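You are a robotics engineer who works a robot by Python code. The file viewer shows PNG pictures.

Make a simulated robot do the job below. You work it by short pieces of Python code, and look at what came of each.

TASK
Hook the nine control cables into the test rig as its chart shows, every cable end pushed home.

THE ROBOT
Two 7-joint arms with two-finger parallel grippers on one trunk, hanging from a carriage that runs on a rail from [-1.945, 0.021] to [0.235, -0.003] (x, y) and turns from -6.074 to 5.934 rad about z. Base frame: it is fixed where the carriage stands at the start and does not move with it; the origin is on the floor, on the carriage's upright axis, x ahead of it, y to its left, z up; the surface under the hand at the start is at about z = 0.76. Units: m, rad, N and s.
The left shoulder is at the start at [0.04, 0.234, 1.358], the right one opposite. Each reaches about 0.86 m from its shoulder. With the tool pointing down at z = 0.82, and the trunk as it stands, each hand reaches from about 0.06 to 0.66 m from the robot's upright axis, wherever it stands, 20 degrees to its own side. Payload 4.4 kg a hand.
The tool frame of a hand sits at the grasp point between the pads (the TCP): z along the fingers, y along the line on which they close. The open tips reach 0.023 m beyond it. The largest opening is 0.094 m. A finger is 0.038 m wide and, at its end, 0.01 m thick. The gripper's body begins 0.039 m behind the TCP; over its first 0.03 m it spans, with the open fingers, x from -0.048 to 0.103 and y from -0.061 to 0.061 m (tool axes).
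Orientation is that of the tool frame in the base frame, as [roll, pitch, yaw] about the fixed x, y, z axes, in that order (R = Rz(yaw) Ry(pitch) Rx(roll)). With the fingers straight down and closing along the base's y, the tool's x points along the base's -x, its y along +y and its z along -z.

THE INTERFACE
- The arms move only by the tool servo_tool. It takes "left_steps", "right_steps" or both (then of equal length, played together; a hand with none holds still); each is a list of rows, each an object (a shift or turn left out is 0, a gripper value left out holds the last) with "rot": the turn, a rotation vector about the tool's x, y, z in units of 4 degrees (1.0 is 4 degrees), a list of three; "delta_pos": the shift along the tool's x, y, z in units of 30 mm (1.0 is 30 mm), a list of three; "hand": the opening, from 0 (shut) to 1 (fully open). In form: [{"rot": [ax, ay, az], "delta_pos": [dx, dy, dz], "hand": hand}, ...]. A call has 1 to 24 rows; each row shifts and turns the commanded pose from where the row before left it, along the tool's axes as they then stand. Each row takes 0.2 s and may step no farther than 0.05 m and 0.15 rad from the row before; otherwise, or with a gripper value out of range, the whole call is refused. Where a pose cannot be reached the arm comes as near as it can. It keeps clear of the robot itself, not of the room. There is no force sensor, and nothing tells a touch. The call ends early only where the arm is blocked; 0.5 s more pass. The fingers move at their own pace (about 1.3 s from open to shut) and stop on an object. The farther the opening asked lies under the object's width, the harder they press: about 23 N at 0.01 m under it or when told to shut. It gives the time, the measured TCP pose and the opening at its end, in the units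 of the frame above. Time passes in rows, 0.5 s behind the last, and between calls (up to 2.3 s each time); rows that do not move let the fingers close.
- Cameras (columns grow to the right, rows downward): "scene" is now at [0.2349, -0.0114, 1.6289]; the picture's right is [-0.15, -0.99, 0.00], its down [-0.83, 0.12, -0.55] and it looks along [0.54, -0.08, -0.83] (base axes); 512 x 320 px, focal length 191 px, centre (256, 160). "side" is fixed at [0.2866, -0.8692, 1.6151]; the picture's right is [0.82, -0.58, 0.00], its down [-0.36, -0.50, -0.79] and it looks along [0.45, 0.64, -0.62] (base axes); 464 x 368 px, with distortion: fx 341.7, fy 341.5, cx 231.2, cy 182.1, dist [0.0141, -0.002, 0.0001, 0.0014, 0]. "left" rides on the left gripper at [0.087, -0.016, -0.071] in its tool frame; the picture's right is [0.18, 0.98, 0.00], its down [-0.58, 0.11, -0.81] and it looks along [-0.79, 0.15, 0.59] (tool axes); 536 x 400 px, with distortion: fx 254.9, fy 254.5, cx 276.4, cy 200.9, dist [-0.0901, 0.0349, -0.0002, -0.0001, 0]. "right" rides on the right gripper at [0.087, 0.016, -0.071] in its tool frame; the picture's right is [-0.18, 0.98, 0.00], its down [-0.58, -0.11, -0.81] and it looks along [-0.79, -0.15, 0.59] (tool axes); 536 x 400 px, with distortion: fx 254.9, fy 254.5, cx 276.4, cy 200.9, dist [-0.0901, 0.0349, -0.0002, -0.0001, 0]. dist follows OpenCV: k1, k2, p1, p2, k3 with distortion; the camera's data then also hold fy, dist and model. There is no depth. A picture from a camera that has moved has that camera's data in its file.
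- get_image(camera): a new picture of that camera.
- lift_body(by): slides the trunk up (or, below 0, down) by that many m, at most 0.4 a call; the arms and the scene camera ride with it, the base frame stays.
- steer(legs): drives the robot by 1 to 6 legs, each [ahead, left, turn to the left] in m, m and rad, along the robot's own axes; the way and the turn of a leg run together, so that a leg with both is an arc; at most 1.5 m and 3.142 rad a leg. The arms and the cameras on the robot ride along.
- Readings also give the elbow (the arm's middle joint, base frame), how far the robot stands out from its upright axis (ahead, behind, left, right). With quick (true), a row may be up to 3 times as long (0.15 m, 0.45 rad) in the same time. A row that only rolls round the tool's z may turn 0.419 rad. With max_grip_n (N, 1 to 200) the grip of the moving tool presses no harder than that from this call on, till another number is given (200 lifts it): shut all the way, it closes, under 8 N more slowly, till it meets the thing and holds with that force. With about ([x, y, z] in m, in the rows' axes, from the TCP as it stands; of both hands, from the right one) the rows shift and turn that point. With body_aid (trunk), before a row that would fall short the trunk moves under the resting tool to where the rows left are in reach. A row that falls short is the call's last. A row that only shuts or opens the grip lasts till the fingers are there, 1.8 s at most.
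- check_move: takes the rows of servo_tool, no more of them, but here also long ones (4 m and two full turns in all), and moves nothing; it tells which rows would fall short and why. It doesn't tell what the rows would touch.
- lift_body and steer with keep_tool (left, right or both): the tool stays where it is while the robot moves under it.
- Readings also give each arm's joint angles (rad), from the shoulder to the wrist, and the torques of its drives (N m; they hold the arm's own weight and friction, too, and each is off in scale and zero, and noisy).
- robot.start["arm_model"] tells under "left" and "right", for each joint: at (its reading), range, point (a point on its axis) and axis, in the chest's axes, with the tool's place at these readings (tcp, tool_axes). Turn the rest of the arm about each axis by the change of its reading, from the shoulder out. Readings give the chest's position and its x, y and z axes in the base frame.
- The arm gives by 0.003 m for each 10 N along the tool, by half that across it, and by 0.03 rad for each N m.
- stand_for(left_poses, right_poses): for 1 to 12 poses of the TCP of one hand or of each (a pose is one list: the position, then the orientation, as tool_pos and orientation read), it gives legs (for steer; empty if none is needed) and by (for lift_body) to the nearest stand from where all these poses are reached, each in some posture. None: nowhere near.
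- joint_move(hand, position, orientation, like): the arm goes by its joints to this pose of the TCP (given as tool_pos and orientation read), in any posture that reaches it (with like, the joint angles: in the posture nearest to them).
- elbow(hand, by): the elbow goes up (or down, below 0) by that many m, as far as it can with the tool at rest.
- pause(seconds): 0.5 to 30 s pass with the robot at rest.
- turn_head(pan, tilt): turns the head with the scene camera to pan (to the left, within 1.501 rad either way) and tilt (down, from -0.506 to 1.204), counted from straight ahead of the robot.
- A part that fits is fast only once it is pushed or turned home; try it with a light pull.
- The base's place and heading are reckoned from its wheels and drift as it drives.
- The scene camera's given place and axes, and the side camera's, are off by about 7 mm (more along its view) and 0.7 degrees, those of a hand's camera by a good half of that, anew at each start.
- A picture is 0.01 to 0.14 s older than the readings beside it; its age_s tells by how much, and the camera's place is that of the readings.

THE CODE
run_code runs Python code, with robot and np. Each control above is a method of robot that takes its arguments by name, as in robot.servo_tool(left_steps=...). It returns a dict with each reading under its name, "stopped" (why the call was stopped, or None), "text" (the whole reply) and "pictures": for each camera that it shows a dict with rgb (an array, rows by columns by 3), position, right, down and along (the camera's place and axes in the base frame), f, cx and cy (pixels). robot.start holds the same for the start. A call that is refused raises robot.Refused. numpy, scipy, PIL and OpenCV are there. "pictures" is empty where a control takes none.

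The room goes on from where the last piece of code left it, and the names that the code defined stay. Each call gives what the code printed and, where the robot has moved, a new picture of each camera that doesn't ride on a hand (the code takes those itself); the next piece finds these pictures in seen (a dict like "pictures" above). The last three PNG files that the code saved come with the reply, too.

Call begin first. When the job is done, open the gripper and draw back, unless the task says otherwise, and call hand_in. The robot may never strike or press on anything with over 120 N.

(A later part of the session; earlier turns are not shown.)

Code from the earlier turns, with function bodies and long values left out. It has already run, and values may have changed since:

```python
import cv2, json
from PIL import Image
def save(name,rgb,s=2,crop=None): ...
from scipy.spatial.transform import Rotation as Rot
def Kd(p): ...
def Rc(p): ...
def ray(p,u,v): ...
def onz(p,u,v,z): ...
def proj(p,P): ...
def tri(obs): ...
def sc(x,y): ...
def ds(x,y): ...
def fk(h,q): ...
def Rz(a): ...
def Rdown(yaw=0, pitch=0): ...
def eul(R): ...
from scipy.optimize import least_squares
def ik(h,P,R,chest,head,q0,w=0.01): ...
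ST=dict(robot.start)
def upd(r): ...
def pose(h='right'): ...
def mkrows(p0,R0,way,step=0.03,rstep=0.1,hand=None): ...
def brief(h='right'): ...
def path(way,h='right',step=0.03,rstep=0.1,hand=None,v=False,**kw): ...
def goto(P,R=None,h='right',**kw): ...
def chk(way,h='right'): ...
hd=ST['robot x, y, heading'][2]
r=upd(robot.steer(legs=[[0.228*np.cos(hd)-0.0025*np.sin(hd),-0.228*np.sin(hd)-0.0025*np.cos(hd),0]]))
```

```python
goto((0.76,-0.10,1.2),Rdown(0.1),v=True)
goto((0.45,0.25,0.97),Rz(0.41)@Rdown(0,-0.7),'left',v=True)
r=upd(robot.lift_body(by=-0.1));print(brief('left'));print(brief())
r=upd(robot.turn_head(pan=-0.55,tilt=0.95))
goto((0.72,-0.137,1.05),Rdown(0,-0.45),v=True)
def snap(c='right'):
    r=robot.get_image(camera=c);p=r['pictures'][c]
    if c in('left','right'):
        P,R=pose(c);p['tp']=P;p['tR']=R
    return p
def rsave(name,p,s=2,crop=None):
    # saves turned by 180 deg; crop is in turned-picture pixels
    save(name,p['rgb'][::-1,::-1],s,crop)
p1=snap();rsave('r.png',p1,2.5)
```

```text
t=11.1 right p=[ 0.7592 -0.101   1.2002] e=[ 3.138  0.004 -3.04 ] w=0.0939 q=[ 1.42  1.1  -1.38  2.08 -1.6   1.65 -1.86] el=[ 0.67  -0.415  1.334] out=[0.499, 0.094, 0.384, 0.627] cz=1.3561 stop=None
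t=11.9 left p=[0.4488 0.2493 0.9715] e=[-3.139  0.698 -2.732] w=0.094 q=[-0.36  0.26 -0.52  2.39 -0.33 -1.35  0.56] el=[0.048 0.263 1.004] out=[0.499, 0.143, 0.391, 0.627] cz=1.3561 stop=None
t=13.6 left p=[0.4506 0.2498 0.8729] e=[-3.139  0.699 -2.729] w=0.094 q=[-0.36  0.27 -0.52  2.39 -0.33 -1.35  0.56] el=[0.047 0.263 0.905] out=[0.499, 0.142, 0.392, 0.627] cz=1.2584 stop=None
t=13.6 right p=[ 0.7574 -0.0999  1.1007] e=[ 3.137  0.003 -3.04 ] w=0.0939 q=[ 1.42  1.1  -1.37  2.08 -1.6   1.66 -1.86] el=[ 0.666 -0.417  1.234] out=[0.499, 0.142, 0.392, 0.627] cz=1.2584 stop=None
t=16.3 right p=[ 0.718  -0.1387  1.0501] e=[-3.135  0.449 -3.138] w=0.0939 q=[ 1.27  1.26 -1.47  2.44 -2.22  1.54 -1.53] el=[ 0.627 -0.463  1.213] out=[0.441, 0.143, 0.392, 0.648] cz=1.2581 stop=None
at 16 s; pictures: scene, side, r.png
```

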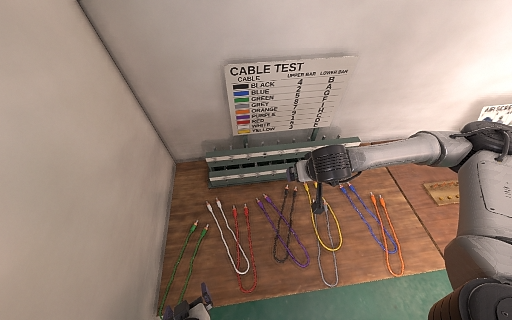

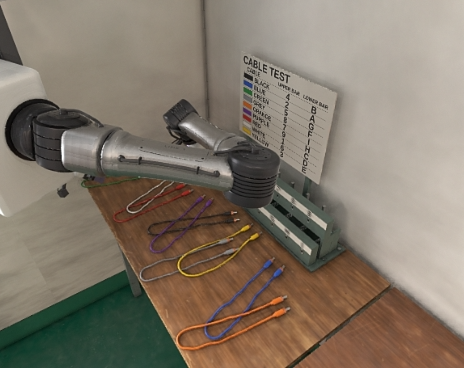

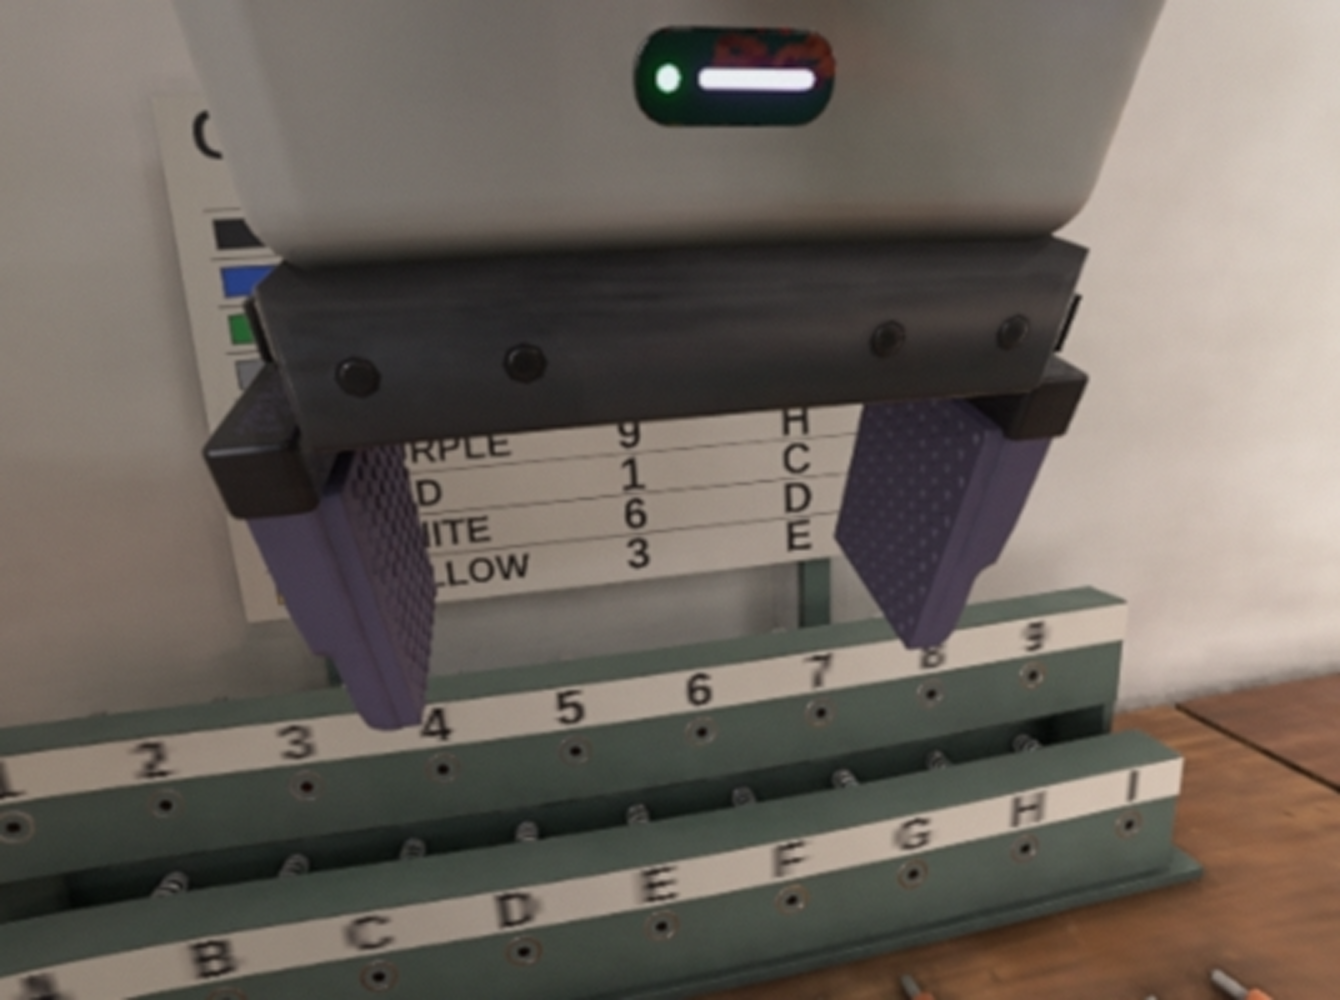

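```python
goto((0.74,-0.137,1.2),Rdown(0,-0.7),v=True)
pc=snap();rsave('chart.png',pc,2)
views=[p1]
goto((0.78,-0.137,0.98),Rdown(0,-0.2),v=True);views.append(snap());rsave('a.png',views[-1],2)
goto((0.80,-0.137,0.90),Rdown(0,0),v=True);views.append(snap());rsave('b.png',views[-1],2.5)
```

```text
t=18.0 right p=[ 0.7438 -0.135   1.2011] e=[3.135 0.694 3.136] w=0.0939 q=[ 1.53  1.24 -1.26  2.46 -2.07  1.76 -1.62] el=[ 0.634 -0.458  1.262] out=[0.467, 0.143, 0.392, 0.647] cz=1.2581 stop=None
t=20.0 right p=[ 0.7766 -0.1382  0.9781] e=[-3.139  0.207  3.141] w=0.0939 q=[ 1.2   1.18 -1.5   2.09 -2.04  1.36 -1.76] el=[ 0.641 -0.444  1.199] out=[0.491, 0.143, 0.392, 0.639] cz=1.2586 stop=None
t=21.1 right p=[ 0.8017 -0.1355  0.9015] e=[-3.137 -0.006  3.141] w=0.0939 q=[ 1.11  1.06 -1.52  1.78 -1.87  1.28 -1.96] el=[ 0.657 -0.411  1.171] out=[0.528, 0.143, 0.392, 0.617] cz=1.2582 stop=None
at 21 s; pictures: scene, side, chart.png, a.png, b.png
```

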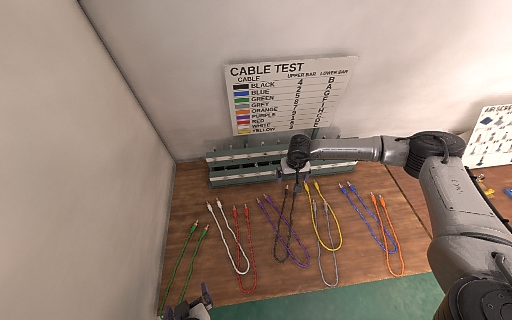

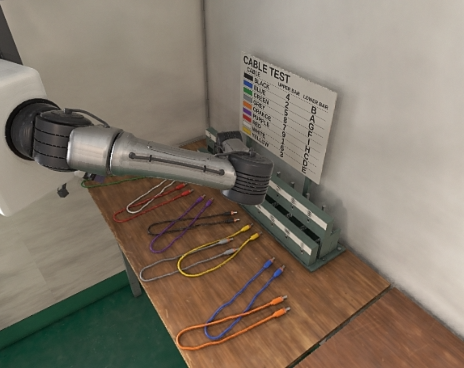

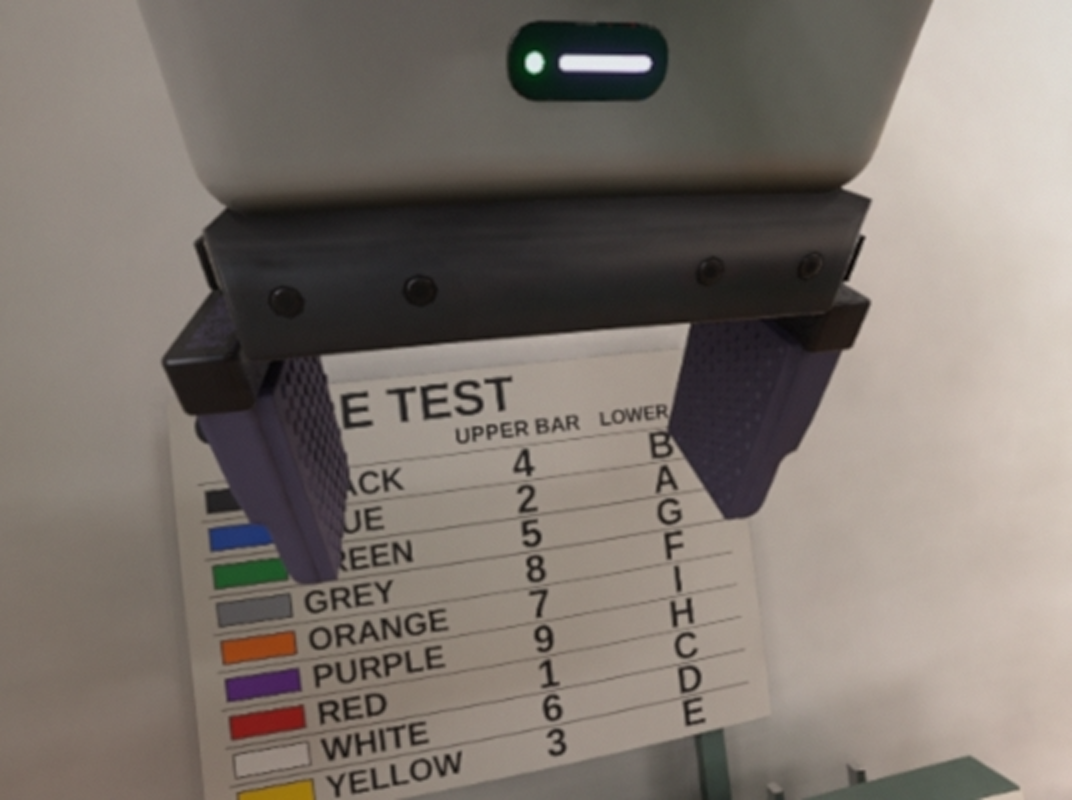

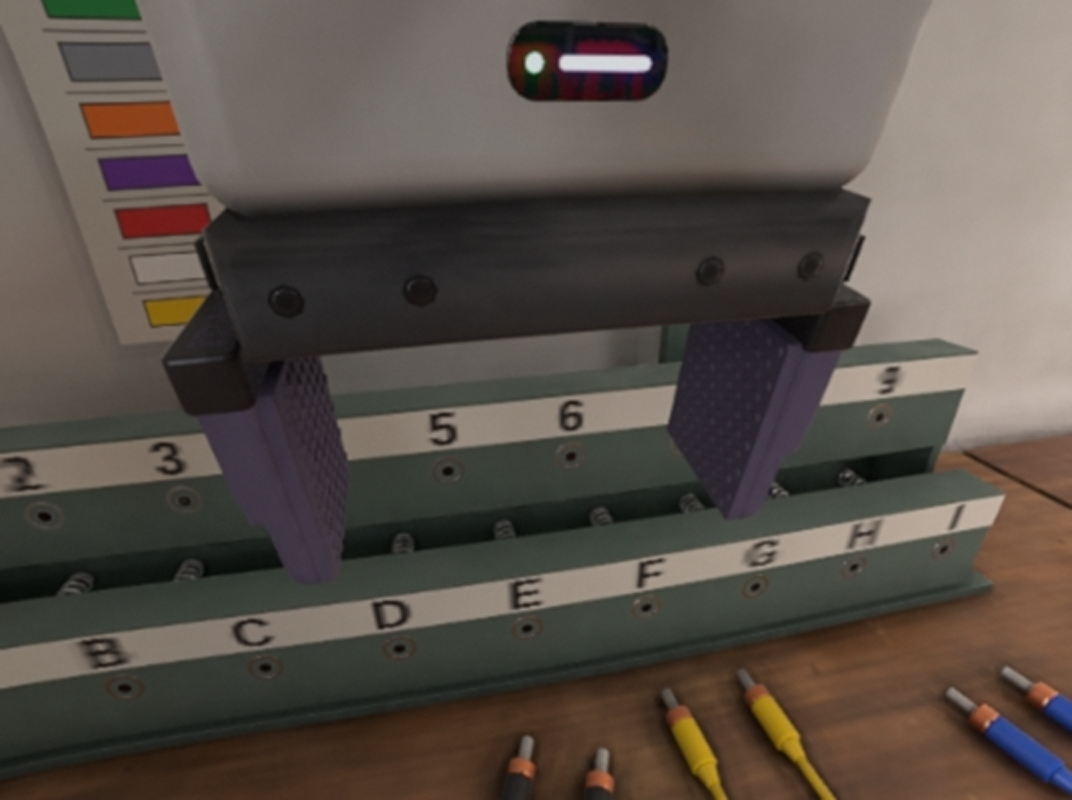

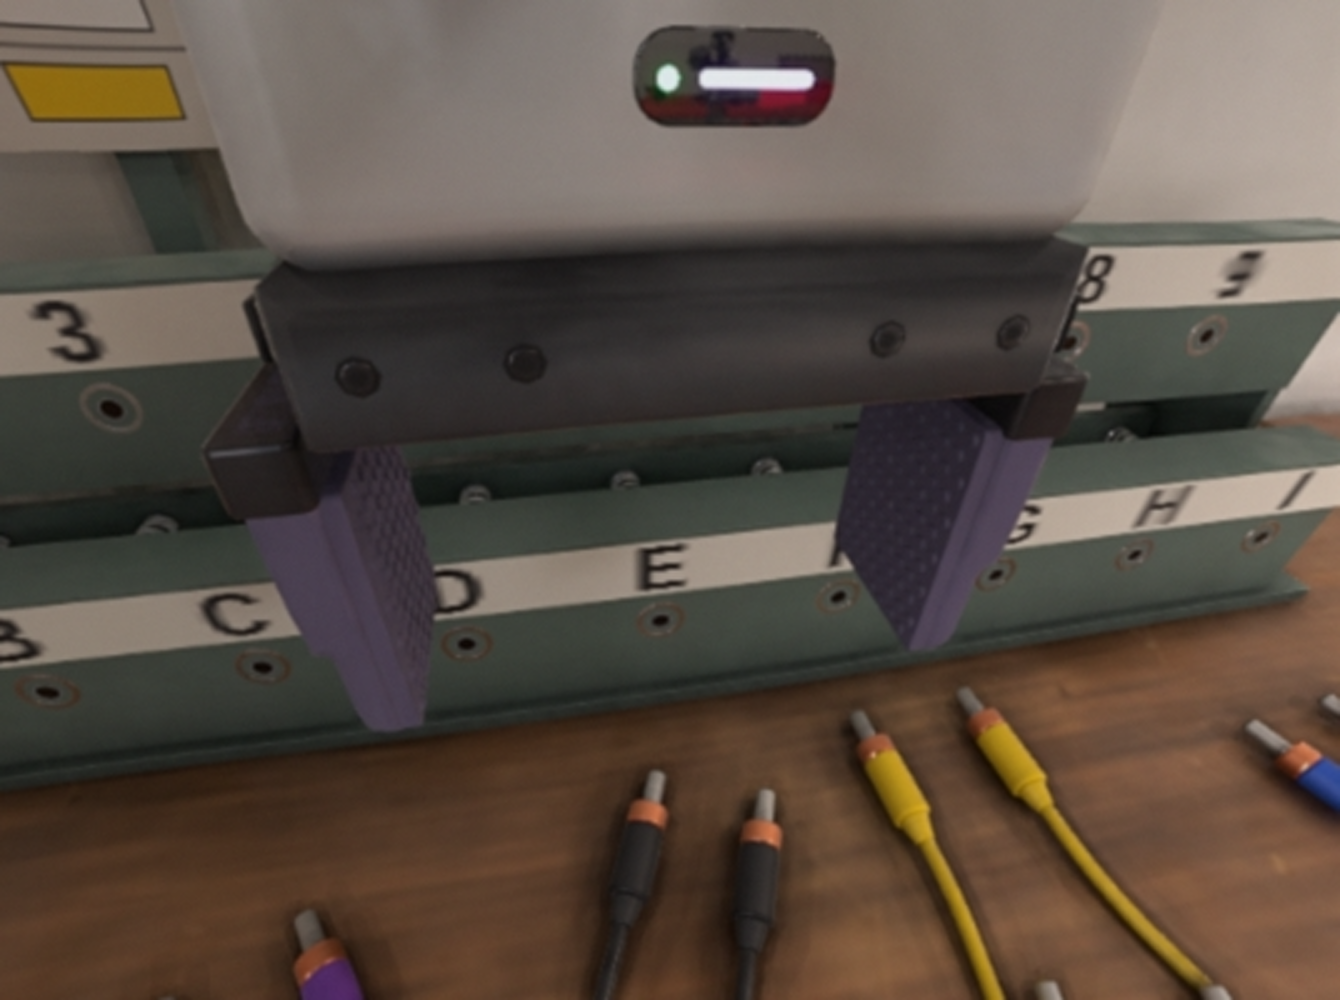

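```python
def un(x,y,s,crop=(0,0)):
    # pixel of a turned, enlarged picture -> raw pixel
    return 535-(crop[0]+(x+.5)/s-.5),399-(crop[1]+(y+.5)/s-.5)
v0,v1,v2=views
print('E',tri([(v0,*un(661,926,2.5)),(v1,*un(527,628,2)),(v2,*un(660,620,2.5))]))
print('C',tri([(v0,*un(378,976,2.5)),(v1,*un(266,667,2)),(v2,*un(263,666,2.5))]))
print('I',tri([(v0,*un(1128,825,2.5)),(v1,*un(943,549,2)),(v2,*un(1260,537,2.5))]))
print('3',tri([(v0,*un(307,787,2.5)),(v1,*un(184,499,2)),(v2,*un(111,407,2.5))]))
print('9',tri([(v0,*un(1032,676,2.5)),(v1,*un(880,415,2)),(v2,*un(1207,334,2.5))]))
print('yel tip',tri([(v1,*un(667,692,2)),(v2,*un(858,715,2.5))]))
goto((0.83,-0.137,0.845),Rdown(0,0),v=True);views.append(snap());rsave('a.png',views[-1],2.5);rsave('b.png',views[-1],10,(220,170,310,240))
```

```text
E (array([ 0.8429, -0.148 ,  0.8355]), [0.0015, 0.001, 0.0017])
C (array([ 0.8705, -0.0166,  0.8071]), [0.0029, 0.0019, 0.0011])
I (array([ 0.8649, -0.4207,  0.8069]), [0.0033, 0.0018, 0.0015])
3 (array([0.9227, 0.0202, 0.8804]), [0.0017, 0.0017, 0.0007])
9 (array([ 0.9108, -0.3919,  0.8831]), [0.0028, 0.0018, 0.0012])
yel tip (array([ 0.8429, -0.2266,  0.7629]), [0.0002, 0.0002])
t=22.3 right p=[ 0.8315 -0.1395  0.844 ] e=[3.137 0.006 3.139] w=0.0939 q=[ 1.04  0.97 -1.54  1.58 -1.89  1.17 -2.06] el=[ 0.662 -0.387  1.138] out=[0.551, 0.143, 0.392, 0.597] cz=1.2581 stop=None
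at 22 s; pictures: scene, side, a.png, b.png
```

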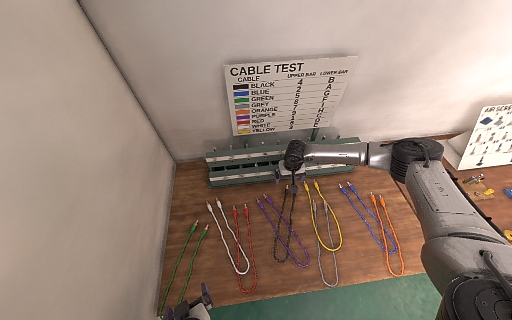

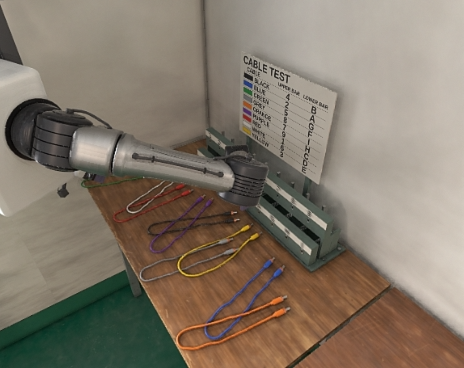

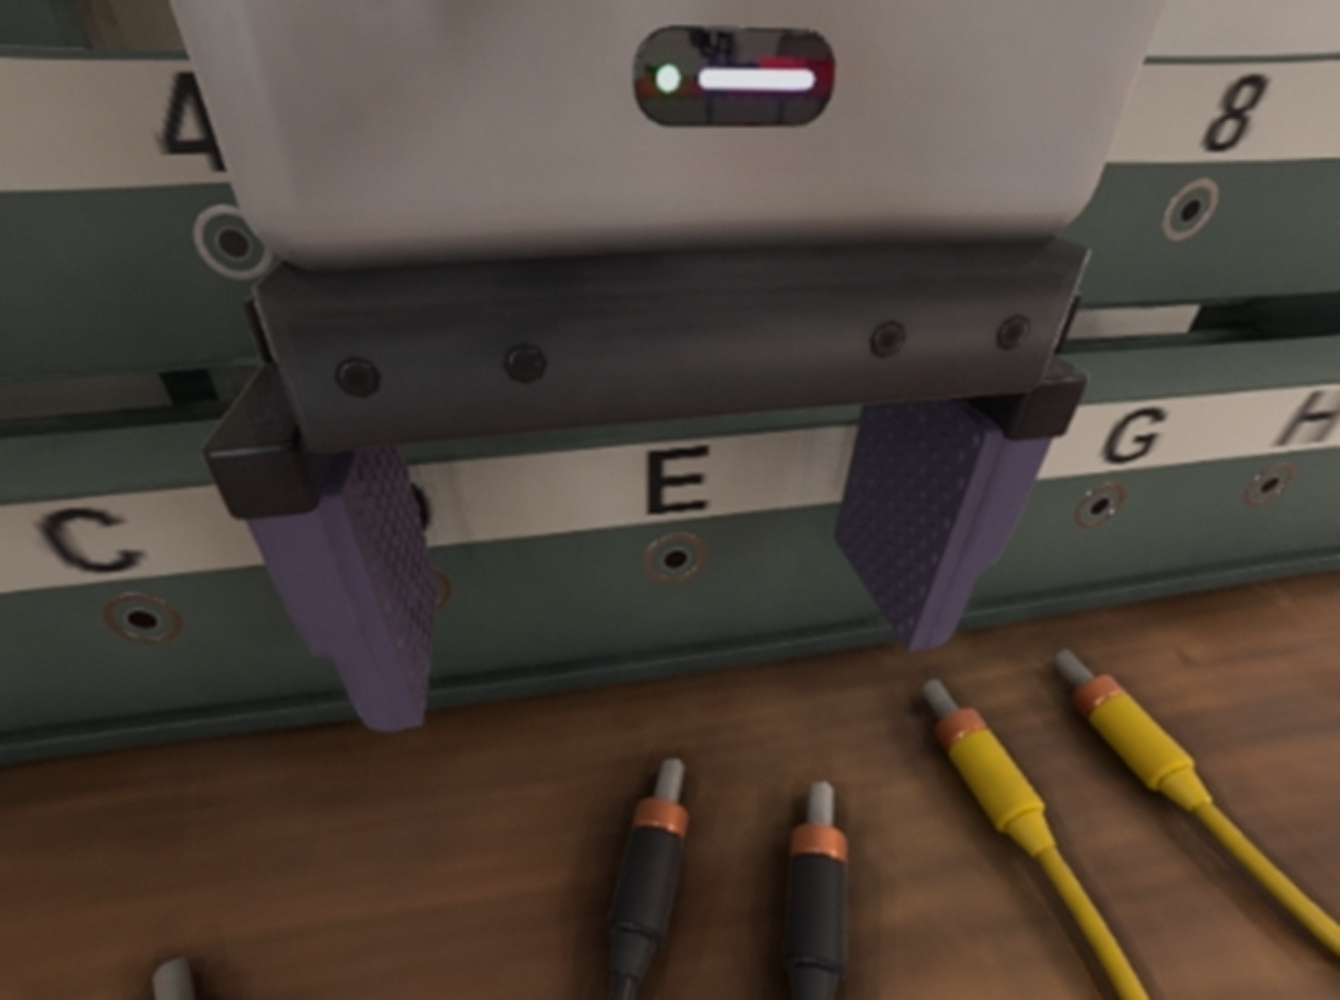

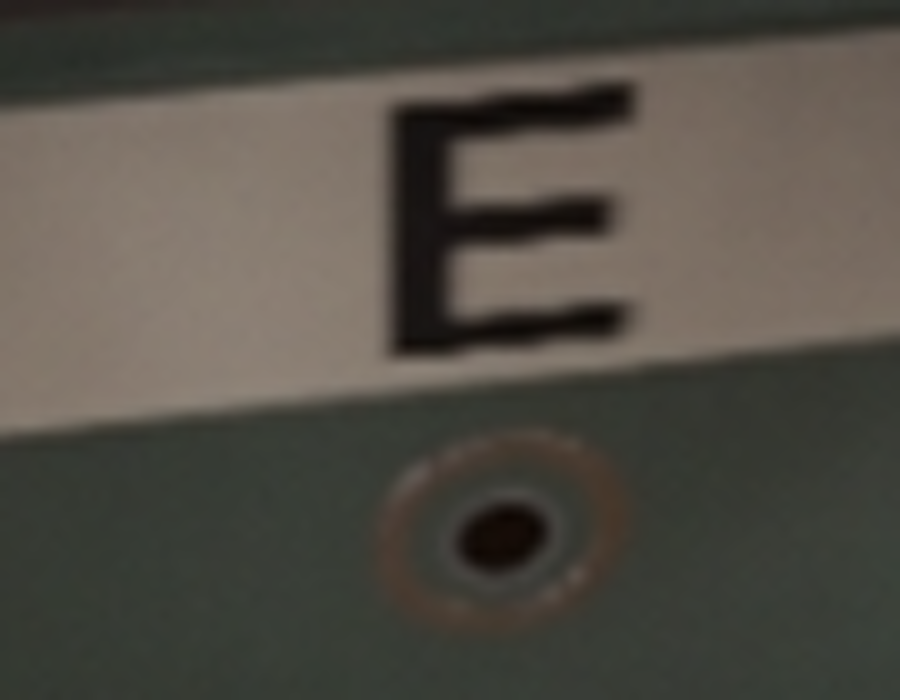

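```python
def vw(P,R):
    r=goto(P,R)
    if r['stopped']: raise Exception('stopped')
    views.append(snap());print(brief())
vw((0.82,-0.28,0.85),Rdown())
vw((0.82,-0.41,0.85),Rdown())
vw((0.80,-0.41,0.93),Rdown())
vw((0.85,-0.38,0.935),Rdown())
vw((0.85,-0.25,0.935),Rdown())
vw((0.85,-0.11,0.935),Rdown())
vw((0.85,0.02,0.935),Rdown())
vw((0.85,0.14,0.935),Rdown())
vw((0.80,0.12,0.92),Rdown())
vw((0.82,0.12,0.85),Rdown())
vw((0.82,-0.01,0.85),Rdown())
rsave('a.png',views[-2],2)
```

```text
t=23.8 right p=[ 0.8185 -0.2815  0.8506] e=[-3.14  -0.004 -3.139] w=0.0939 q=[ 0.97  1.26 -1.52  1.63 -1.81  1.06 -2.31] el=[ 0.608 -0.471  1.18 ] out=[0.483, 0.143, 0.392, 0.646] cz=1.2581 stop=None
t=25.2 right p=[ 0.8197 -0.4107  0.8489] e=[-3.14  -0.004 -3.139] w=0.0939 q=[ 0.89  1.4  -1.51  1.46 -1.62  0.96 -2.66] el=[ 0.573 -0.506  1.202] out=[0.43, 0.143, 0.392, 0.675] cz=1.2581 stop=None
t=26.1 right p=[ 0.7989 -0.4086  0.9315] e=[ 3.141  0.006 -3.141] w=0.0939 q=[ 0.95  1.57 -1.43  1.69 -1.64  1.09 -2.59] el=[ 0.537 -0.534  1.241] out=[0.41, 0.143, 0.392, 0.675] cz=1.2581 stop=None
t=27.1 right p=[ 0.8499 -0.3789  0.9326] e=[ 3.141  0.003 -3.141] w=0.0939 q=[ 1.08  1.42 -1.47  1.54 -1.63  1.18 -2.6 ] el=[ 0.577 -0.503  1.219] out=[0.469, 0.143, 0.392, 0.668] cz=1.2577 stop=None
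t=28.6 right p=[ 0.8504 -0.2504  0.9362] e=[-3.142 -0.005  3.14 ] w=0.0939 q=[ 1.11  1.24 -1.43  1.66 -1.74  1.29 -2.3 ] el=[ 0.623 -0.462  1.194] out=[0.524, 0.143, 0.392, 0.646] cz=1.2577 stop=None
t=30.2 right p=[ 0.8536 -0.1077  0.9362] e=[-3.14   0.004  3.138] w=0.0939 q=[ 1.17  0.96 -1.46  1.63 -1.82  1.37 -2.05] el=[ 0.682 -0.376  1.169] out=[0.584, 0.143, 0.392, 0.596] cz=1.2582 stop=None
t=31.7 right p=[0.8474 0.0187 0.9342] e=[-3.14   0.004  3.138] w=0.0939 q=[ 1.21  0.67 -1.46  1.48 -1.85  1.43 -1.91] el=[ 0.711 -0.273  1.149] out=[0.63, 0.143, 0.392, 0.516] cz=1.2582 stop=None
t=33.1 right p=[0.8514 0.1381 0.9373] e=[ 3.139 -0.004 -3.14 ] w=0.0939 q=[ 1.25  0.35 -1.46  1.17 -1.84  1.45 -1.92] el=[ 0.714 -0.153  1.148] out=[0.682, 0.143, 0.392, 0.409] cz=1.2582 stop=None
t=34.0 right p=[0.8026 0.121  0.9195] e=[ 3.137 -0.002 -3.14 ] w=0.0939 q=[ 1.2   0.44 -1.49  1.41 -1.89  1.44 -1.76] el=[ 0.713 -0.194  1.135] out=[0.627, 0.143, 0.392, 0.44] cz=1.2582 stop=None
t=35.1 right p=[0.8173 0.1196 0.8501] e=[ 3.14   0.001 -3.139] w=0.0939 q=[ 1.12  0.38 -1.52  1.21 -1.92  1.32 -1.86] el=[ 0.7   -0.172  1.104] out=[0.643, 0.143, 0.392, 0.416] cz=1.2583 stop=None
t=36.5 right p=[ 0.8188 -0.0078  0.8513] e=[-3.138  0.003  3.137] w=0.0939 q=[ 1.09  0.7  -1.53  1.5  -1.93  1.28 -1.88] el=[ 0.696 -0.294  1.115] out=[0.593, 0.143, 0.392, 0.524] cz=1.2582 stop=None
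at 36 s; pictures: scene, side, a.png
```

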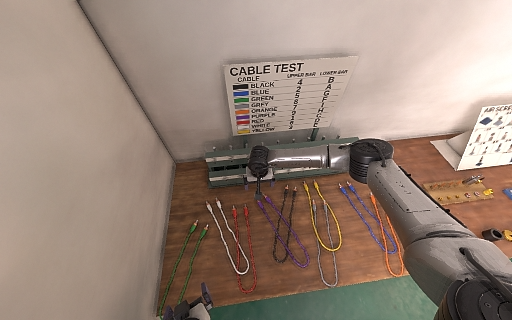

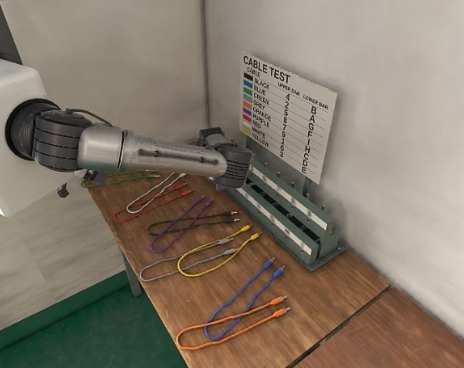

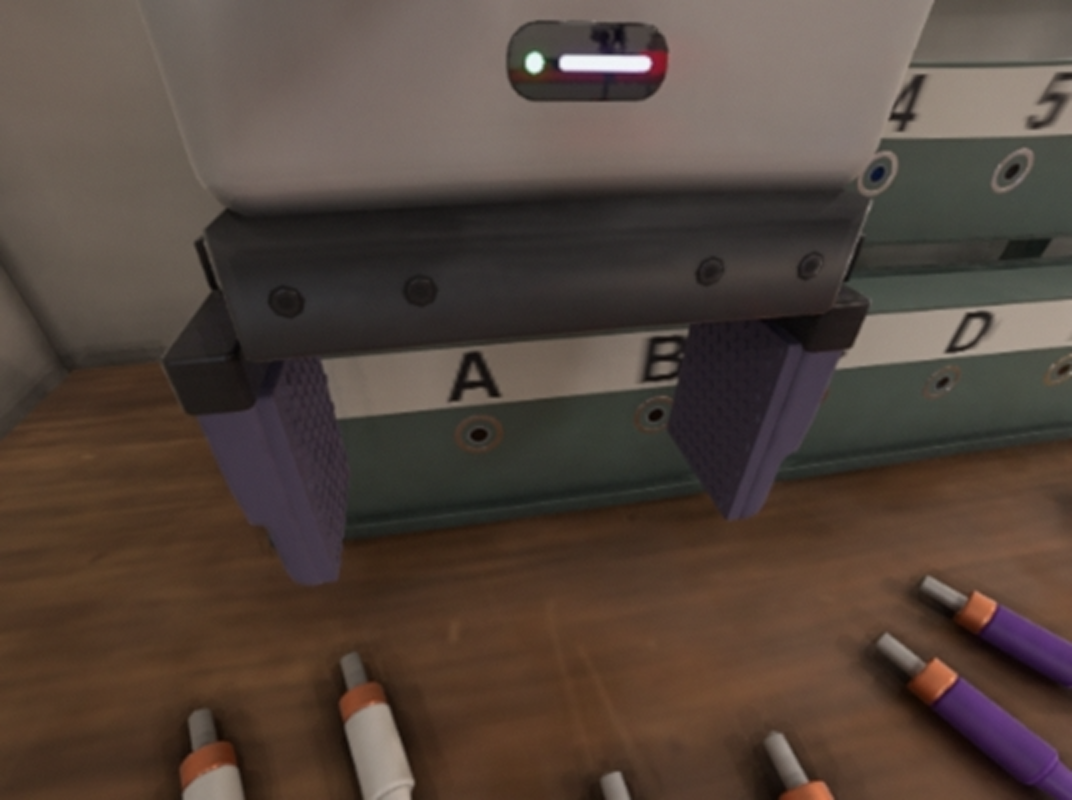

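```python
def Rx(a): return Rot.from_euler('x',a).as_matrix()
vw((0.79,-0.05,0.89),Rdown(-0.5))
vw((0.79,-0.10,0.87),Rdown(0.5))
vw((0.79,-0.14,0.90),Rdown(0.9))
vw((0.79,-0.14,0.90),Rx(0.4)@Rdown(0))
vw((0.79,-0.14,0.90),Rx(-0.4)@Rdown(0))
vw((0.80,-0.14,0.90),Rdown(0,-0.4))
vw((0.74,-0.14,0.88),Rdown(0,-0.25))
vw((0.76,-0.14,0.88),Rdown(0,0.15))
vw((0.80,-0.14,0.87),Rdown(0,0.))
for i in range(4):
    r=upd(robot.servo_tool(right_steps=[{}]));views.append(snap());print(brief())
import pickle
pickle.dump(views,open('views.pkl','wb'))
```

```text
t=38.0 right p=[ 0.7894 -0.0514  0.8907] e=[-3.136 -0.007  2.644] w=0.0939 q=[ 1.07  0.86 -1.46  1.73 -1.93  1.36 -1.34] el=[ 0.68  -0.348  1.132] out=[0.557, 0.143, 0.392, 0.571] cz=1.2582 stop=None
t=40.4 right p=[ 0.7897 -0.0999  0.8679] e=[-3.138  0.004 -2.635] w=0.0939 q=[ 1.11  0.96 -1.59  1.76 -1.93  1.23 -2.37] el=[ 0.67  -0.38   1.152] out=[0.529, 0.143, 0.392, 0.595] cz=1.2571 stop=None
t=41.7 right p=[ 0.7921 -0.1399  0.9003] e=[ 3.138  0.004 -2.25 ] w=0.0939 q=[ 1.16  1.08 -1.6   1.83 -1.87  1.24 -2.82] el=[ 0.655 -0.418  1.175] out=[0.515, 0.142, 0.392, 0.621] cz=1.2571 stop=None
t=44.1 right p=[ 0.7878 -0.1378  0.8998] e=[ 2.745 -0.004 -3.138] w=0.0939 q=[ 1.    1.2  -1.46  1.83 -1.65  0.88 -2.18] el=[ 0.623 -0.458  1.17 ] out=[0.501, 0.143, 0.392, 0.644] cz=1.2571 stop=None
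t=46.3 right p=[ 0.7925 -0.1427  0.8998] e=[-2.741  0.006 -3.14 ] w=0.0939 q=[ 1.19  0.92 -1.65  1.76 -1.99  1.63 -1.82] el=[ 0.683 -0.362  1.163] out=[0.544, 0.143, 0.392, 0.588] cz=1.2596 stop=None
t=47.9 right p=[ 0.7989 -0.1393  0.8995] e=[-3.14   0.394  3.139] w=0.0939 q=[ 1.08  1.12 -1.6   1.99 -2.39  1.18 -1.63] el=[ 0.644 -0.427  1.168] out=[0.514, 0.143, 0.392, 0.628] cz=1.2596 stop=None
t=49.1 right p=[ 0.7414 -0.1398  0.8809] e=[3.139 0.257 3.14 ] w=0.0939 q=[ 1.05  1.13 -1.65  2.08 -2.33  1.2  -1.59] el=[ 0.637 -0.434  1.164] out=[0.459, 0.143, 0.392, 0.631] cz=1.2588 stop=None
t=50.6 right p=[ 0.7591 -0.1403  0.8791] e=[-3.138 -0.154  3.14 ] w=0.0939 q=[ 1.11  1.06 -1.6   1.81 -1.76  1.27 -1.96] el=[ 0.655 -0.413  1.166] out=[0.514, 0.143, 0.392, 0.618] cz=1.2588 stop=None
t=51.5 right p=[ 0.7991 -0.1395  0.872 ] e=[3.136 0.003 3.141] w=0.0939 q=[ 1.11  1.04 -1.6   1.75 -1.89  1.19 -1.96] el=[ 0.661 -0.407  1.164] out=[0.523, 0.143, 0.392, 0.613] cz=1.2588 stop=None
t=51.7 right p=[ 0.7989 -0.1394  0.872 ] e=[3.136 0.003 3.141] w=0.0939 q=[ 1.11  1.04 -1.6   1.75 -1.89  1.19 -1.96] el=[ 0.66  -0.407  1.16 ] out=[0.523, 0.143, 0.392, 0.614] cz=1.2588 stop=None
t=52.0 right p=[ 0.7987 -0.1396  0.872 ] e=[3.136 0.003 3.141] w=0.0939 q=[ 1.1   1.04 -1.6   1.75 -1.89  1.19 -1.96] el=[ 0.66  -0.407  1.16 ] out=[0.522, 0.143, 0.392, 0.614] cz=1.2588 stop=None
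t=52.3 right p=[ 0.7987 -0.1396  0.872 ] e=[3.136 0.003 3.141] w=0.0939 q=[ 1.1   1.04 -1.6   1.75 -1.89  1.19 -1.96] el=[ 0.66  -0.407  1.16 ] out=[0.522, 0.143, 0.392, 0.614] cz=1.2588 stop=None
t=52.6 right p=[ 0.7988 -0.1396  0.872 ] e=[3.136 0.003 3.141] w=0.0939 q=[ 1.1   1.04 -1.6   1.75 -1.89  1.19 -1.96] el=[ 0.66  -0.407  1.16 ] out=[0.522, 0.143, 0.392, 0.614] cz=1.2588 stop=None
at 53 s; pictures: scene, side
```

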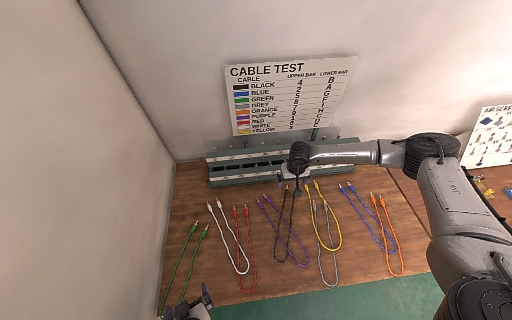

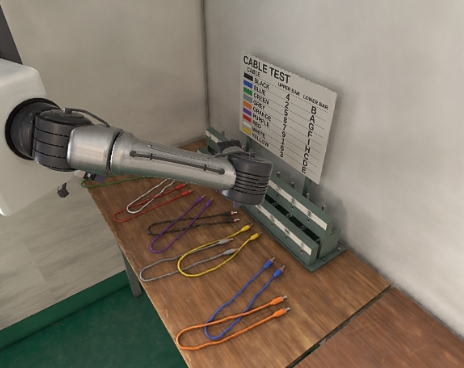

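```python
def polymask(pts,s=2.5):
    m=np.zeros((400,536),np.uint8);cv2.fillPoly(m,[np.array([un(x,y,s) for x,y in pts]).round().astype(np.int32)],1);return m
MOPEN=polymask([(165,-5),(1168,-5),(1085,230),(1095,250),(1092,420),(1052,440),(955,655),(905,657),(830,540),(855,408),(410,450),(442,600),(428,735),(358,737),(222,520),(198,450),(245,290),(232,220)])
names=list('ABCDEFGHI')+list('123456789')
ey=np.array([-0.0139,-1,0]);ey/=np.linalg.norm(ey)   # along the bar, to the right
SP={}
for i in range(9):
    SP[names[i]]=np.array([0.8705,-0.0166,0.807])+ey*0.0675*(i-2)
    SP[names[9+i]]=np.array([0.9200,0.018,0.882])+ey*0.0675*(i-2)
def camproj(pos,Rcam,p,P):
    K,d=Kd(p);Q=(np.atleast_2d(P)-pos)@Rcam
    x=Q[:,0]/Q[:,2];y=Q[:,1]/Q[:,2];r2=x*x+y*y
    f=1+d[0]*r2+d[1]*r2*r2
    xd=x*f+2*d[2]*x*y+d[3]*(r2+2*x*x);yd=y*f+d[2]*(r2+2*y*y)+2*d[3]*x*y
    uv=np.c_[K[0,0]*xd+K[0,2],K[1,1]*yd+K[1,2]]
    uv[Q[:,2]<0.01]=-1e4
    return uv
def ortho(p,C,eu,ev,hu,hv,res,cam=None,mask=None):
    pos,Rm=cam if cam is not None else (np.array(p['position']),Rc(p))
    us=np.arange(-round(hu/res),round(hu/res)+1)*res;vs=np.arange(-round(hv/res),round(hv/res)+1)*res
    U,V=np.meshgrid(us,vs);P=C+U[...,None]*eu+V[...,None]*ev
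    uv=camproj(pos,Rm,p,P.reshape(-1,3)).reshape(U.shape+(2,)).astype(np.float32)
    im=cv2.remap(p['rgb'],uv[...,0],uv[...,1],cv2.INTER_CUBIC)
    ok=np.ones(p['rgb'].shape[:2],np.uint8) if mask is None else (1-mask).astype(np.uint8)
    ok=cv2.remap(ok,uv[...,0],uv[...,1],cv2.INTER_NEAREST)
    return im,ok
def subpix(c):
    iy,ix=np.unravel_index(np.argmax(c),c.shape)
    if not(0<iy<c.shape[0]-1 and 0<ix<c.shape[1]-1): return ix,iy,-1
    f=lambda a,b,d:0.5*(a-d)/(a-2*b+d-1e-12)
    return ix+f(*c[iy,ix-1:ix+2]),iy+f(*c[iy-1:iy+2,ix]),c[iy,ix]
res=0.0002;g=np.arange(-22,23)*res;RR=np.hypot(*np.meshgrid(g,g))
TH=cv2.GaussianBlur(np.where(RR<0.0029,0.,1.).astype(np.float32),(0,0),2.5)
dn=np.array([0,0,-1.])
def findhole(p,C,cam=None,mask=MOPEN,search=0.008):
    pos,Rm=cam if cam is not None else (np.array(p['position']),Rc(p))
    im,ok=ortho(p,C,ey,dn,search+22*res,search+22*res,res,cam,mask)
    if ok.mean()<0.5: return None
    gr=im.astype(np.float32).mean(2)
    c=cv2.matchTemplate(gr,TH,cv2.TM_CCOEFF_NORMED)
    x,y,s=subpix(c)
    if s<0.6: return None
    if ok[int(y):int(y)+45,int(x):int(x)+45].min()==0: return None
    n=(c.shape[0]-1)/2
    P=C+ey*(x-n)*res+dn*(y-n)*res
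    return camproj(pos,Rm,p,P)[0],s,P-C
OBS=[]
for k,p in enumerate(views):
    out=[]
    for n in names:
        if np.linalg.norm(SP[n]-p['position'])>0.36: continue
        f=findhole(p,SP[n])
        if f is not None: OBS.append((k,n,f[0],f[1]));out.append(f"{n}:{f[2][1]*1e3:.1f},{f[2][2]*1e3:.1f}({f[1]:.2f})")
    print(k,' '.join(out))
p=views[3];print(p['tR'].T@(p['position']-p['tp']),p['tR'].T@Rc(p))
```

```text
0 
1 B:1.0,-2.4(0.98) C:-0.1,-2.4(0.98) D:-1.0,-2.6(0.98) E:-1.5,-2.5(0.98) F:-1.9,-2.7(0.97) G:-2.0,-2.8(0.97) 2:2.9,-2.3(0.99) 3:0.2,-2.8(0.97) 5:-4.2,-3.0(0.98) 6:-6.0,-3.3(0.98)
2 B:1.6,-2.0(0.98) C:0.5,-2.0(0.99) D:-0.5,-1.9(0.99) E:-1.0,-2.1(0.98) F:-1.4,-2.1(0.98) H:-1.1,-2.2(0.96) 3:1.4,-1.2(0.98)
3 C:-1.8,-4.8(0.98) E:-2.2,-5.4(0.99) G:-1.3,-5.9(0.98) H:-0.6,-6.2(0.98)
4 E:-4.5,-5.0(0.99) G:-6.3,-5.5(0.99) I:-7.0,-5.9(0.98)
5 
6 F:-6.6,-3.5(0.98) 7:-7.6,-2.7(0.98)
7 
8 D:-6.3,1.1(0.98) E:-6.7,1.4(0.98) F:-6.3,1.7(0.98) G:-5.5,2.0(0.96) H:-4.2,2.3(0.95) I:-2.4,2.5(0.97) 5:-5.3,-1.6(0.98)
9 B:1.6,-2.6(0.97) C:0.6,-2.4(0.98) D:-0.1,-2.2(0.98) E:-0.1,-2.0(0.98) F:0.3,-1.8(0.97) G:1.2,-1.4(0.96) H:3.3,-1.0(0.89) 3:1.6,-3.8(0.98) 5:-3.9,-4.1(0.98)
10 A:4.2,-1.7(0.98) B:3.6,-1.6(0.98) C:3.0,-1.6(0.98) D:2.9,-1.6(0.97) E:2.9,-1.6(0.96) F:3.2,-1.7(0.96) 1:5.7,-2.7(0.98) 3:0.2,-3.1(0.98) 4:-2.6,-3.3(0.99) 6:-6.9,-3.7(0.98)
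11 A:7.7,0.7(0.98) 1:4.8,-2.1(0.91) 2:3.0,-2.4(0.99) 4:-0.5,-2.8(0.98) 5:-1.8,-3.3(0.97)
12 B:7.4,-5.3(0.98) D:6.9,-5.4(0.96) 5:-1.6,-6.0(0.98)
13 A:6.8,-5.3(0.98) D:6.9,-5.3(0.97) 5:-2.5,-5.0(0.98)
14 A:4.3,-5.0(0.98) C:2.7,-5.2(0.99) F:3.3,-5.4(0.98) 6:-4.9,-4.8(0.99) 7:-6.3,-5.1(0.97)
15 B:4.5,-5.0(0.97) D:0.7,-5.7(0.98) E:-0.6,-6.1(0.97) F:-1.9,-6.6(0.96) 3:0.7,-2.5(0.95)
16 C:1.7,-5.1(0.98) D:0.9,-4.7(0.99) F:1.3,-3.8(0.99)
17 C:2.4,-3.8(0.96) D:1.8,-3.3(0.98) E:1.6,-2.7(0.99) F:1.7,-2.3(0.98)
18 A:5.3,-5.5(0.97) B:3.4,-5.4(0.97) D:0.9,-5.1(0.98) E:0.3,-4.9(0.98) H:0.8,-4.5(0.98) 2:6.7,-4.1(0.98) 9:-7.4,-5.1(0.98)
19 C:-0.7,-2.6(0.98) E:-2.9,-3.0(0.98) F:-3.7,-3.2(0.97) G:-4.5,-3.4(0.97) H:-5.1,-3.7(0.96)
20 C:2.1,-1.4(0.99) D:1.5,-1.9(0.99) E:1.1,-2.3(0.99) F:1.0,-2.6(0.99) G:1.4,-3.0(0.99) H:2.2,-3.5(0.97) 3:2.6,0.2(0.97) 5:-1.6,-1.0(0.99) 6:-3.3,-1.6(0.99) 9:-7.0,-3.5(0.97)
21 B:1.7,-3.2(0.99) D:-0.6,-3.2(0.99) E:-1.2,-3.1(0.98) F:-1.3,-3.0(0.98) H:-0.3,-2.8(0.97) 3:1.0,-0.9(0.98)
22 B:3.8,-5.9(0.98) D:0.5,-6.2(0.99) E:-0.7,-6.4(0.98) F:-1.6,-6.5(0.98) 3:2.7,-3.9(0.98)
23 C:-0.0,-3.6(0.99) E:-1.6,-4.3(0.99) H:-1.5,-5.0(0.97) 3:0.9,-2.1(0.98)
24 C:-0.2,-3.3(0.99) E:-1.4,-3.9(0.98) H:-0.7,-4.5(0.97) 3:0.7,-2.0(0.98)
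25 C:-0.2,-3.6(0.99) E:-1.6,-4.1(0.99) H:-0.9,-4.8(0.97) 3:0.7,-2.2(0.98)
26 C:-0.2,-3.5(0.99) E:-1.5,-4.1(0.98) H:-0.8,-4.7(0.97) 3:0.7,-2.2(0.98)
27 C:-0.2,-3.5(0.99) E:-1.5,-4.1(0.98) H:-0.8,-4.7(0.97) 3:0.8,-2.1(0.98)
[ 0.0868  0.0167 -0.0718] [[-0.1856 -0.5814 -0.7921]
 [ 0.9827 -0.1091 -0.1502]
 [ 0.0008 -0.8062  0.5916]]
at 53 s; pictures: none, as the robot has not moved
```

```python
HE_t0=np.array([0.087,0.0165,-0.0715]);HE_R0=Rot.from_matrix(np.mean([p['tR'].T@Rc(p) for p in views],0)).as_matrix()
HE_t0=np.mean([p['tR'].T@(p['position']-p['tp']) for p in views],0);print(HE_t0)
def rigpts(g):
    e=np.array([-np.sin(g[6]),-np.cos(g[6]),g[8]])
    d={}
    for i in range(9):
        d[names[i]]=g[0:3]+e*g[7]*(i-4);d[names[9+i]]=g[3:6]+e*g[7]*(i-4)
    return d,e/np.linalg.norm(e)
def camof(tp,tR,he,dv=np.zeros(6)):
    R=Rot.from_rotvec(dv[3:]).as_matrix()@tR
    return tp+dv[:3]+R@(HE_t0+he[:3]),R@Rot.from_rotvec(he[3:]).as_matrix()@HE_R0
def ba(x0,sp=0.0007,sr=0.002):
    byv={}
    for k,n,uv,s in OBS: byv.setdefault(k,[]).append((n,uv))
    def f(x):
        he=x[:6];d,e=rigpts(x[6:15]);out=[]
        for k,l in byv.items():
            dv=x[15+6*k:21+6*k];pos,Rm=camof(views[k]['tp'],views[k]['tR'],he,dv)
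            out.append(((camproj(pos,Rm,views[k],np.array([d[n] for n,_ in l]))-np.array([u for _,u in l]))/0.15).ravel())
        dv=x[15:].reshape(-1,6)
        return np.concatenate(out+[(dv[:,:3]/sp).ravel(),(dv[:,3:]/sr).ravel(),he[:3]/0.004,he[3:]/0.008])
    s=least_squares(f,x0,x_scale=1e-3,loss='soft_l1',f_scale=2)
    n=2*len(OBS);print('rms px',np.sqrt(np.mean(s.fun[:n]**2))*0.15,len(OBS))
    cov=np.linalg.inv(s.jac.T@s.jac);print('sd',np.sqrt(np.diag(cov))[:15])
    return s.x
x=np.r_[np.zeros(6),SP['E'],SP['5'],0.0139,0.0675,0,np.zeros(6*len(views))]
for it in range(3):
    x=ba(x);HE=x[:6].copy();RG=x[6:15].copy();SP,ey=rigpts(RG);DV=x[15:].reshape(-1,6)
    print(HE,RG)
    OBS=[]
    for k,p in enumerate(views):
        cam=camof(p['tp'],p['tR'],HE,DV[k])
        for n in names:
            if np.linalg.norm(SP[n]-p['position'])>0.40: continue
            f=findhole(p,SP[n],cam,search=0.005)
            if f is not None and f[1]>0.93: OBS.append((k,n,f[0],f[1]))
print(np.c_[np.array([p['tp'] for p in views]),DV*1000].round(2))
```

```text
[ 0.086   0.0169 -0.0722]
rms px 0.0522697531419475 133
sd [0.0007 0.0007 0.001  0.0014 0.0019 0.0014 0.0007 0.0007 0.001  0.0007 0.0007 0.001  0.0014 0.0001 0.0013]
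[ 0.005   0.0051 -0.0071  0.0059 -0.0064  0.0044] [ 0.8687 -0.1505  0.8067  0.914  -0.1172  0.8867  0.0129  0.0699 -0.0015]
rms px 0.05288308344481243 186
sd [0.0007 0.0007 0.0009 0.0011 0.0017 0.0011 0.0007 0.0007 0.0009 0.0007 0.0007 0.001  0.0011 0.0001 0.001 ]
[ 0.0054  0.005  -0.0069  0.0063 -0.0064  0.0037] [ 0.8685 -0.1505  0.8066  0.9138 -0.1171  0.8866  0.0122  0.07   -0.001 ]
rms px 0.05262346180980524 186
sd [0.0007 0.0007 0.0009 0.0011 0.0017 0.0011 0.0007 0.0007 0.0009 0.0007 0.0007 0.001  0.0011 0.0001 0.001 ]
[ 0.0054  0.005  -0.0069  0.0063 -0.0064  0.0037] [ 0.8685 -0.1505  0.8066  0.9138 -0.1171  0.8866  0.0122  0.07   -0.001 ]
[[ 0.72 -0.14  1.05  0.52  0.19 -1.34 -0.09  1.62 -0.16]
 [ 0.78 -0.14  0.98  0.08  0.59  0.66  1.38 -0.23 -0.61]
 [ 0.8  -0.14  0.9   0.25 -0.47 -0.1   1.88 -0.69 -1.  ]
 [ 0.83 -0.14  0.84 -0.73  0.23  0.8  -1.29  0.3  -0.12]
 [ 0.82 -0.28  0.85 -0.5  -1.41 -0.57 -0.72  0.39  0.76]
 [ 0.82 -0.41  0.85 -0.27 -0.29 -0.01 -0.43  0.1   0.28]
 [ 0.8  -0.41  0.93 -0.11  0.24 -1.07 -0.78  0.25 -0.88]
 [ 0.85 -0.38  0.93 -0.15 -0.3  -0.76  0.17  0.33 -2.01]
 [ 0.85 -0.25  0.94  0.75  1.18 -0.21  0.6  -0.45  0.13]
 [ 0.85 -0.11  0.94 -0.51 -0.45 -0.16 -0.1   0.29  0.14]
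 [ 0.85  0.02  0.93  0.13  0.65 -0.76  0.02  0.28 -0.22]
 [ 0.85  0.14  0.94 -0.99  1.33 -0.22  0.8  -0.11  0.21]
 [ 0.8   0.12  0.92 -1.32 -1.31 -0.42 -0.81 -0.43  0.34]
 [ 0.82  0.12  0.85  0.32  1.21  0.12  0.65 -0.53  0.19]
 [ 0.82 -0.01  0.85 -0.5  -1.78 -0.23 -1.41 -0.6  -0.39]
 [ 0.79 -0.05  0.89  1.16  0.47 -2.13  0.4   0.47  1.2 ]
 [ 0.79 -0.1   0.87  0.18  0.33  0.77  1.57  0.07 -4.92]
 [ 0.79 -0.14  0.9  -0.56  0.79 -0.2   0.11  0.53  1.37]
 [ 0.79 -0.14  0.9  -0.4  -0.71  0.04  0.52 -1.54  1.14]
 [ 0.79 -0.14  0.9  -0.55  0.1   1.19 -0.74 -0.35 -0.25]
 [ 0.8  -0.14  0.9  -0.2  -0.09  0.   -5.33 -0.05 -0.2 ]
 [ 0.74 -0.14  0.88 -0.06  0.67 -1.4   0.54  1.59 -2.84]
 [ 0.76 -0.14  0.88 -0.08 -0.07  1.08  1.43 -0.39  0.92]
 [ 0.8  -0.14  0.87  0.97 -0.15  0.77 -0.24  0.07  0.85]
 [ 0.8  -0.14  0.87  0.53 -0.42  0.83  0.41 -0.15  0.8 ]
 [ 0.8  -0.14  0.87  0.74 -0.25  0.84  0.09 -0.19  0.46]
 [ 0.8  -0.14  0.87  0.68 -0.32  0.79 -0.02 -0.26  0.33]
 [ 0.8  -0.14  0.87  0.59 -0.33  0.79  0.01 -0.36  0.28]]
at 53 s; pictures: none, as the robot has not moved
```

```python
def camtool(): return camof(np.zeros(3),np.eye(3),HE)
def show(name,p,pts=None,s=2.5,crop=None,lines=None,gain=1.0):
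    # turned picture; pts/lines are raw pixel coordinates
    im=p['rgb'][::-1,::-1]
    c=(0,0)
    if crop is not None:
        crop=[int(v) for v in crop];crop=[max(0,crop[0]),max(0,crop[1]),min(536,crop[2]),min(400,crop[3])]
        im=im[crop[1]:crop[3],crop[0]:crop[2]];c=crop[:2]
    im=cv2.resize(np.ascontiguousarray(im),None,fx=s,fy=s,interpolation=cv2.INTER_CUBIC)
    if gain!=1: im=np.clip(im.astype(float)*gain,0,255).astype(np.uint8)
    T=lambda uv:np.c_[(535-uv[:,0]-c[0]+.5)*s-.5,(399-uv[:,1]-c[1]+.5)*s-.5]
    if pts is not None:
        for q in T(np.atleast_2d(pts)):
            if abs(q).max()<5000: cv2.circle(im,tuple((q*16).round().astype(int)),32,(0,255,255),-1,cv2.LINE_AA,4)
    if lines is not None:
        for l in lines:
            q=T(np.array(l))
            if abs(q).max()<5000: cv2.polylines(im,[(q*16).round().astype(np.int32)],False,(0,255,255),1,cv2.LINE_AA,4)
    if name: Image.fromarray(im).save(name)
    return im
def seg(a,b,n=12): return np.linspace(a,b,n)
def fingerlines(p,w):
    L=[]
    for sg in(1,-1):
        y=sg*w/2
        L.append(camproj(*camtool(),p,np.r_[seg([.019,y,-.03],[.019,y,.023]),seg([.019,y,.023],[-.019,y,.023]),seg([-.019,y,.023],[-.019,y,-.03])]))
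    return L
def grip(o,n=1,h='right',**kw):
    r=upd(robot.servo_tool(**{h+'_steps':[{'hand':float(o)}]*n},**kw));return ST[h+'_grip_width']
po=snap();show('a.png',po,lines=fingerlines(po,0.0939),s=3,crop=(60,120,460,320),gain=1.4)
print(grip(0.14,2));ph=snap();show('b.png',ph,lines=fingerlines(ph,ST['right_grip_width']),s=5,crop=(180,130,380,320),gain=1.4)
print(grip(0.0,2));pz=snap();show('c.png',pz,lines=fingerlines(pz,ST['right_grip_width']),s=5,crop=(180,130,380,320),gain=1.4)
```

```text
0.0129
0.0
at 55 s; pictures: scene, side, a.png, b.png, c.png
```

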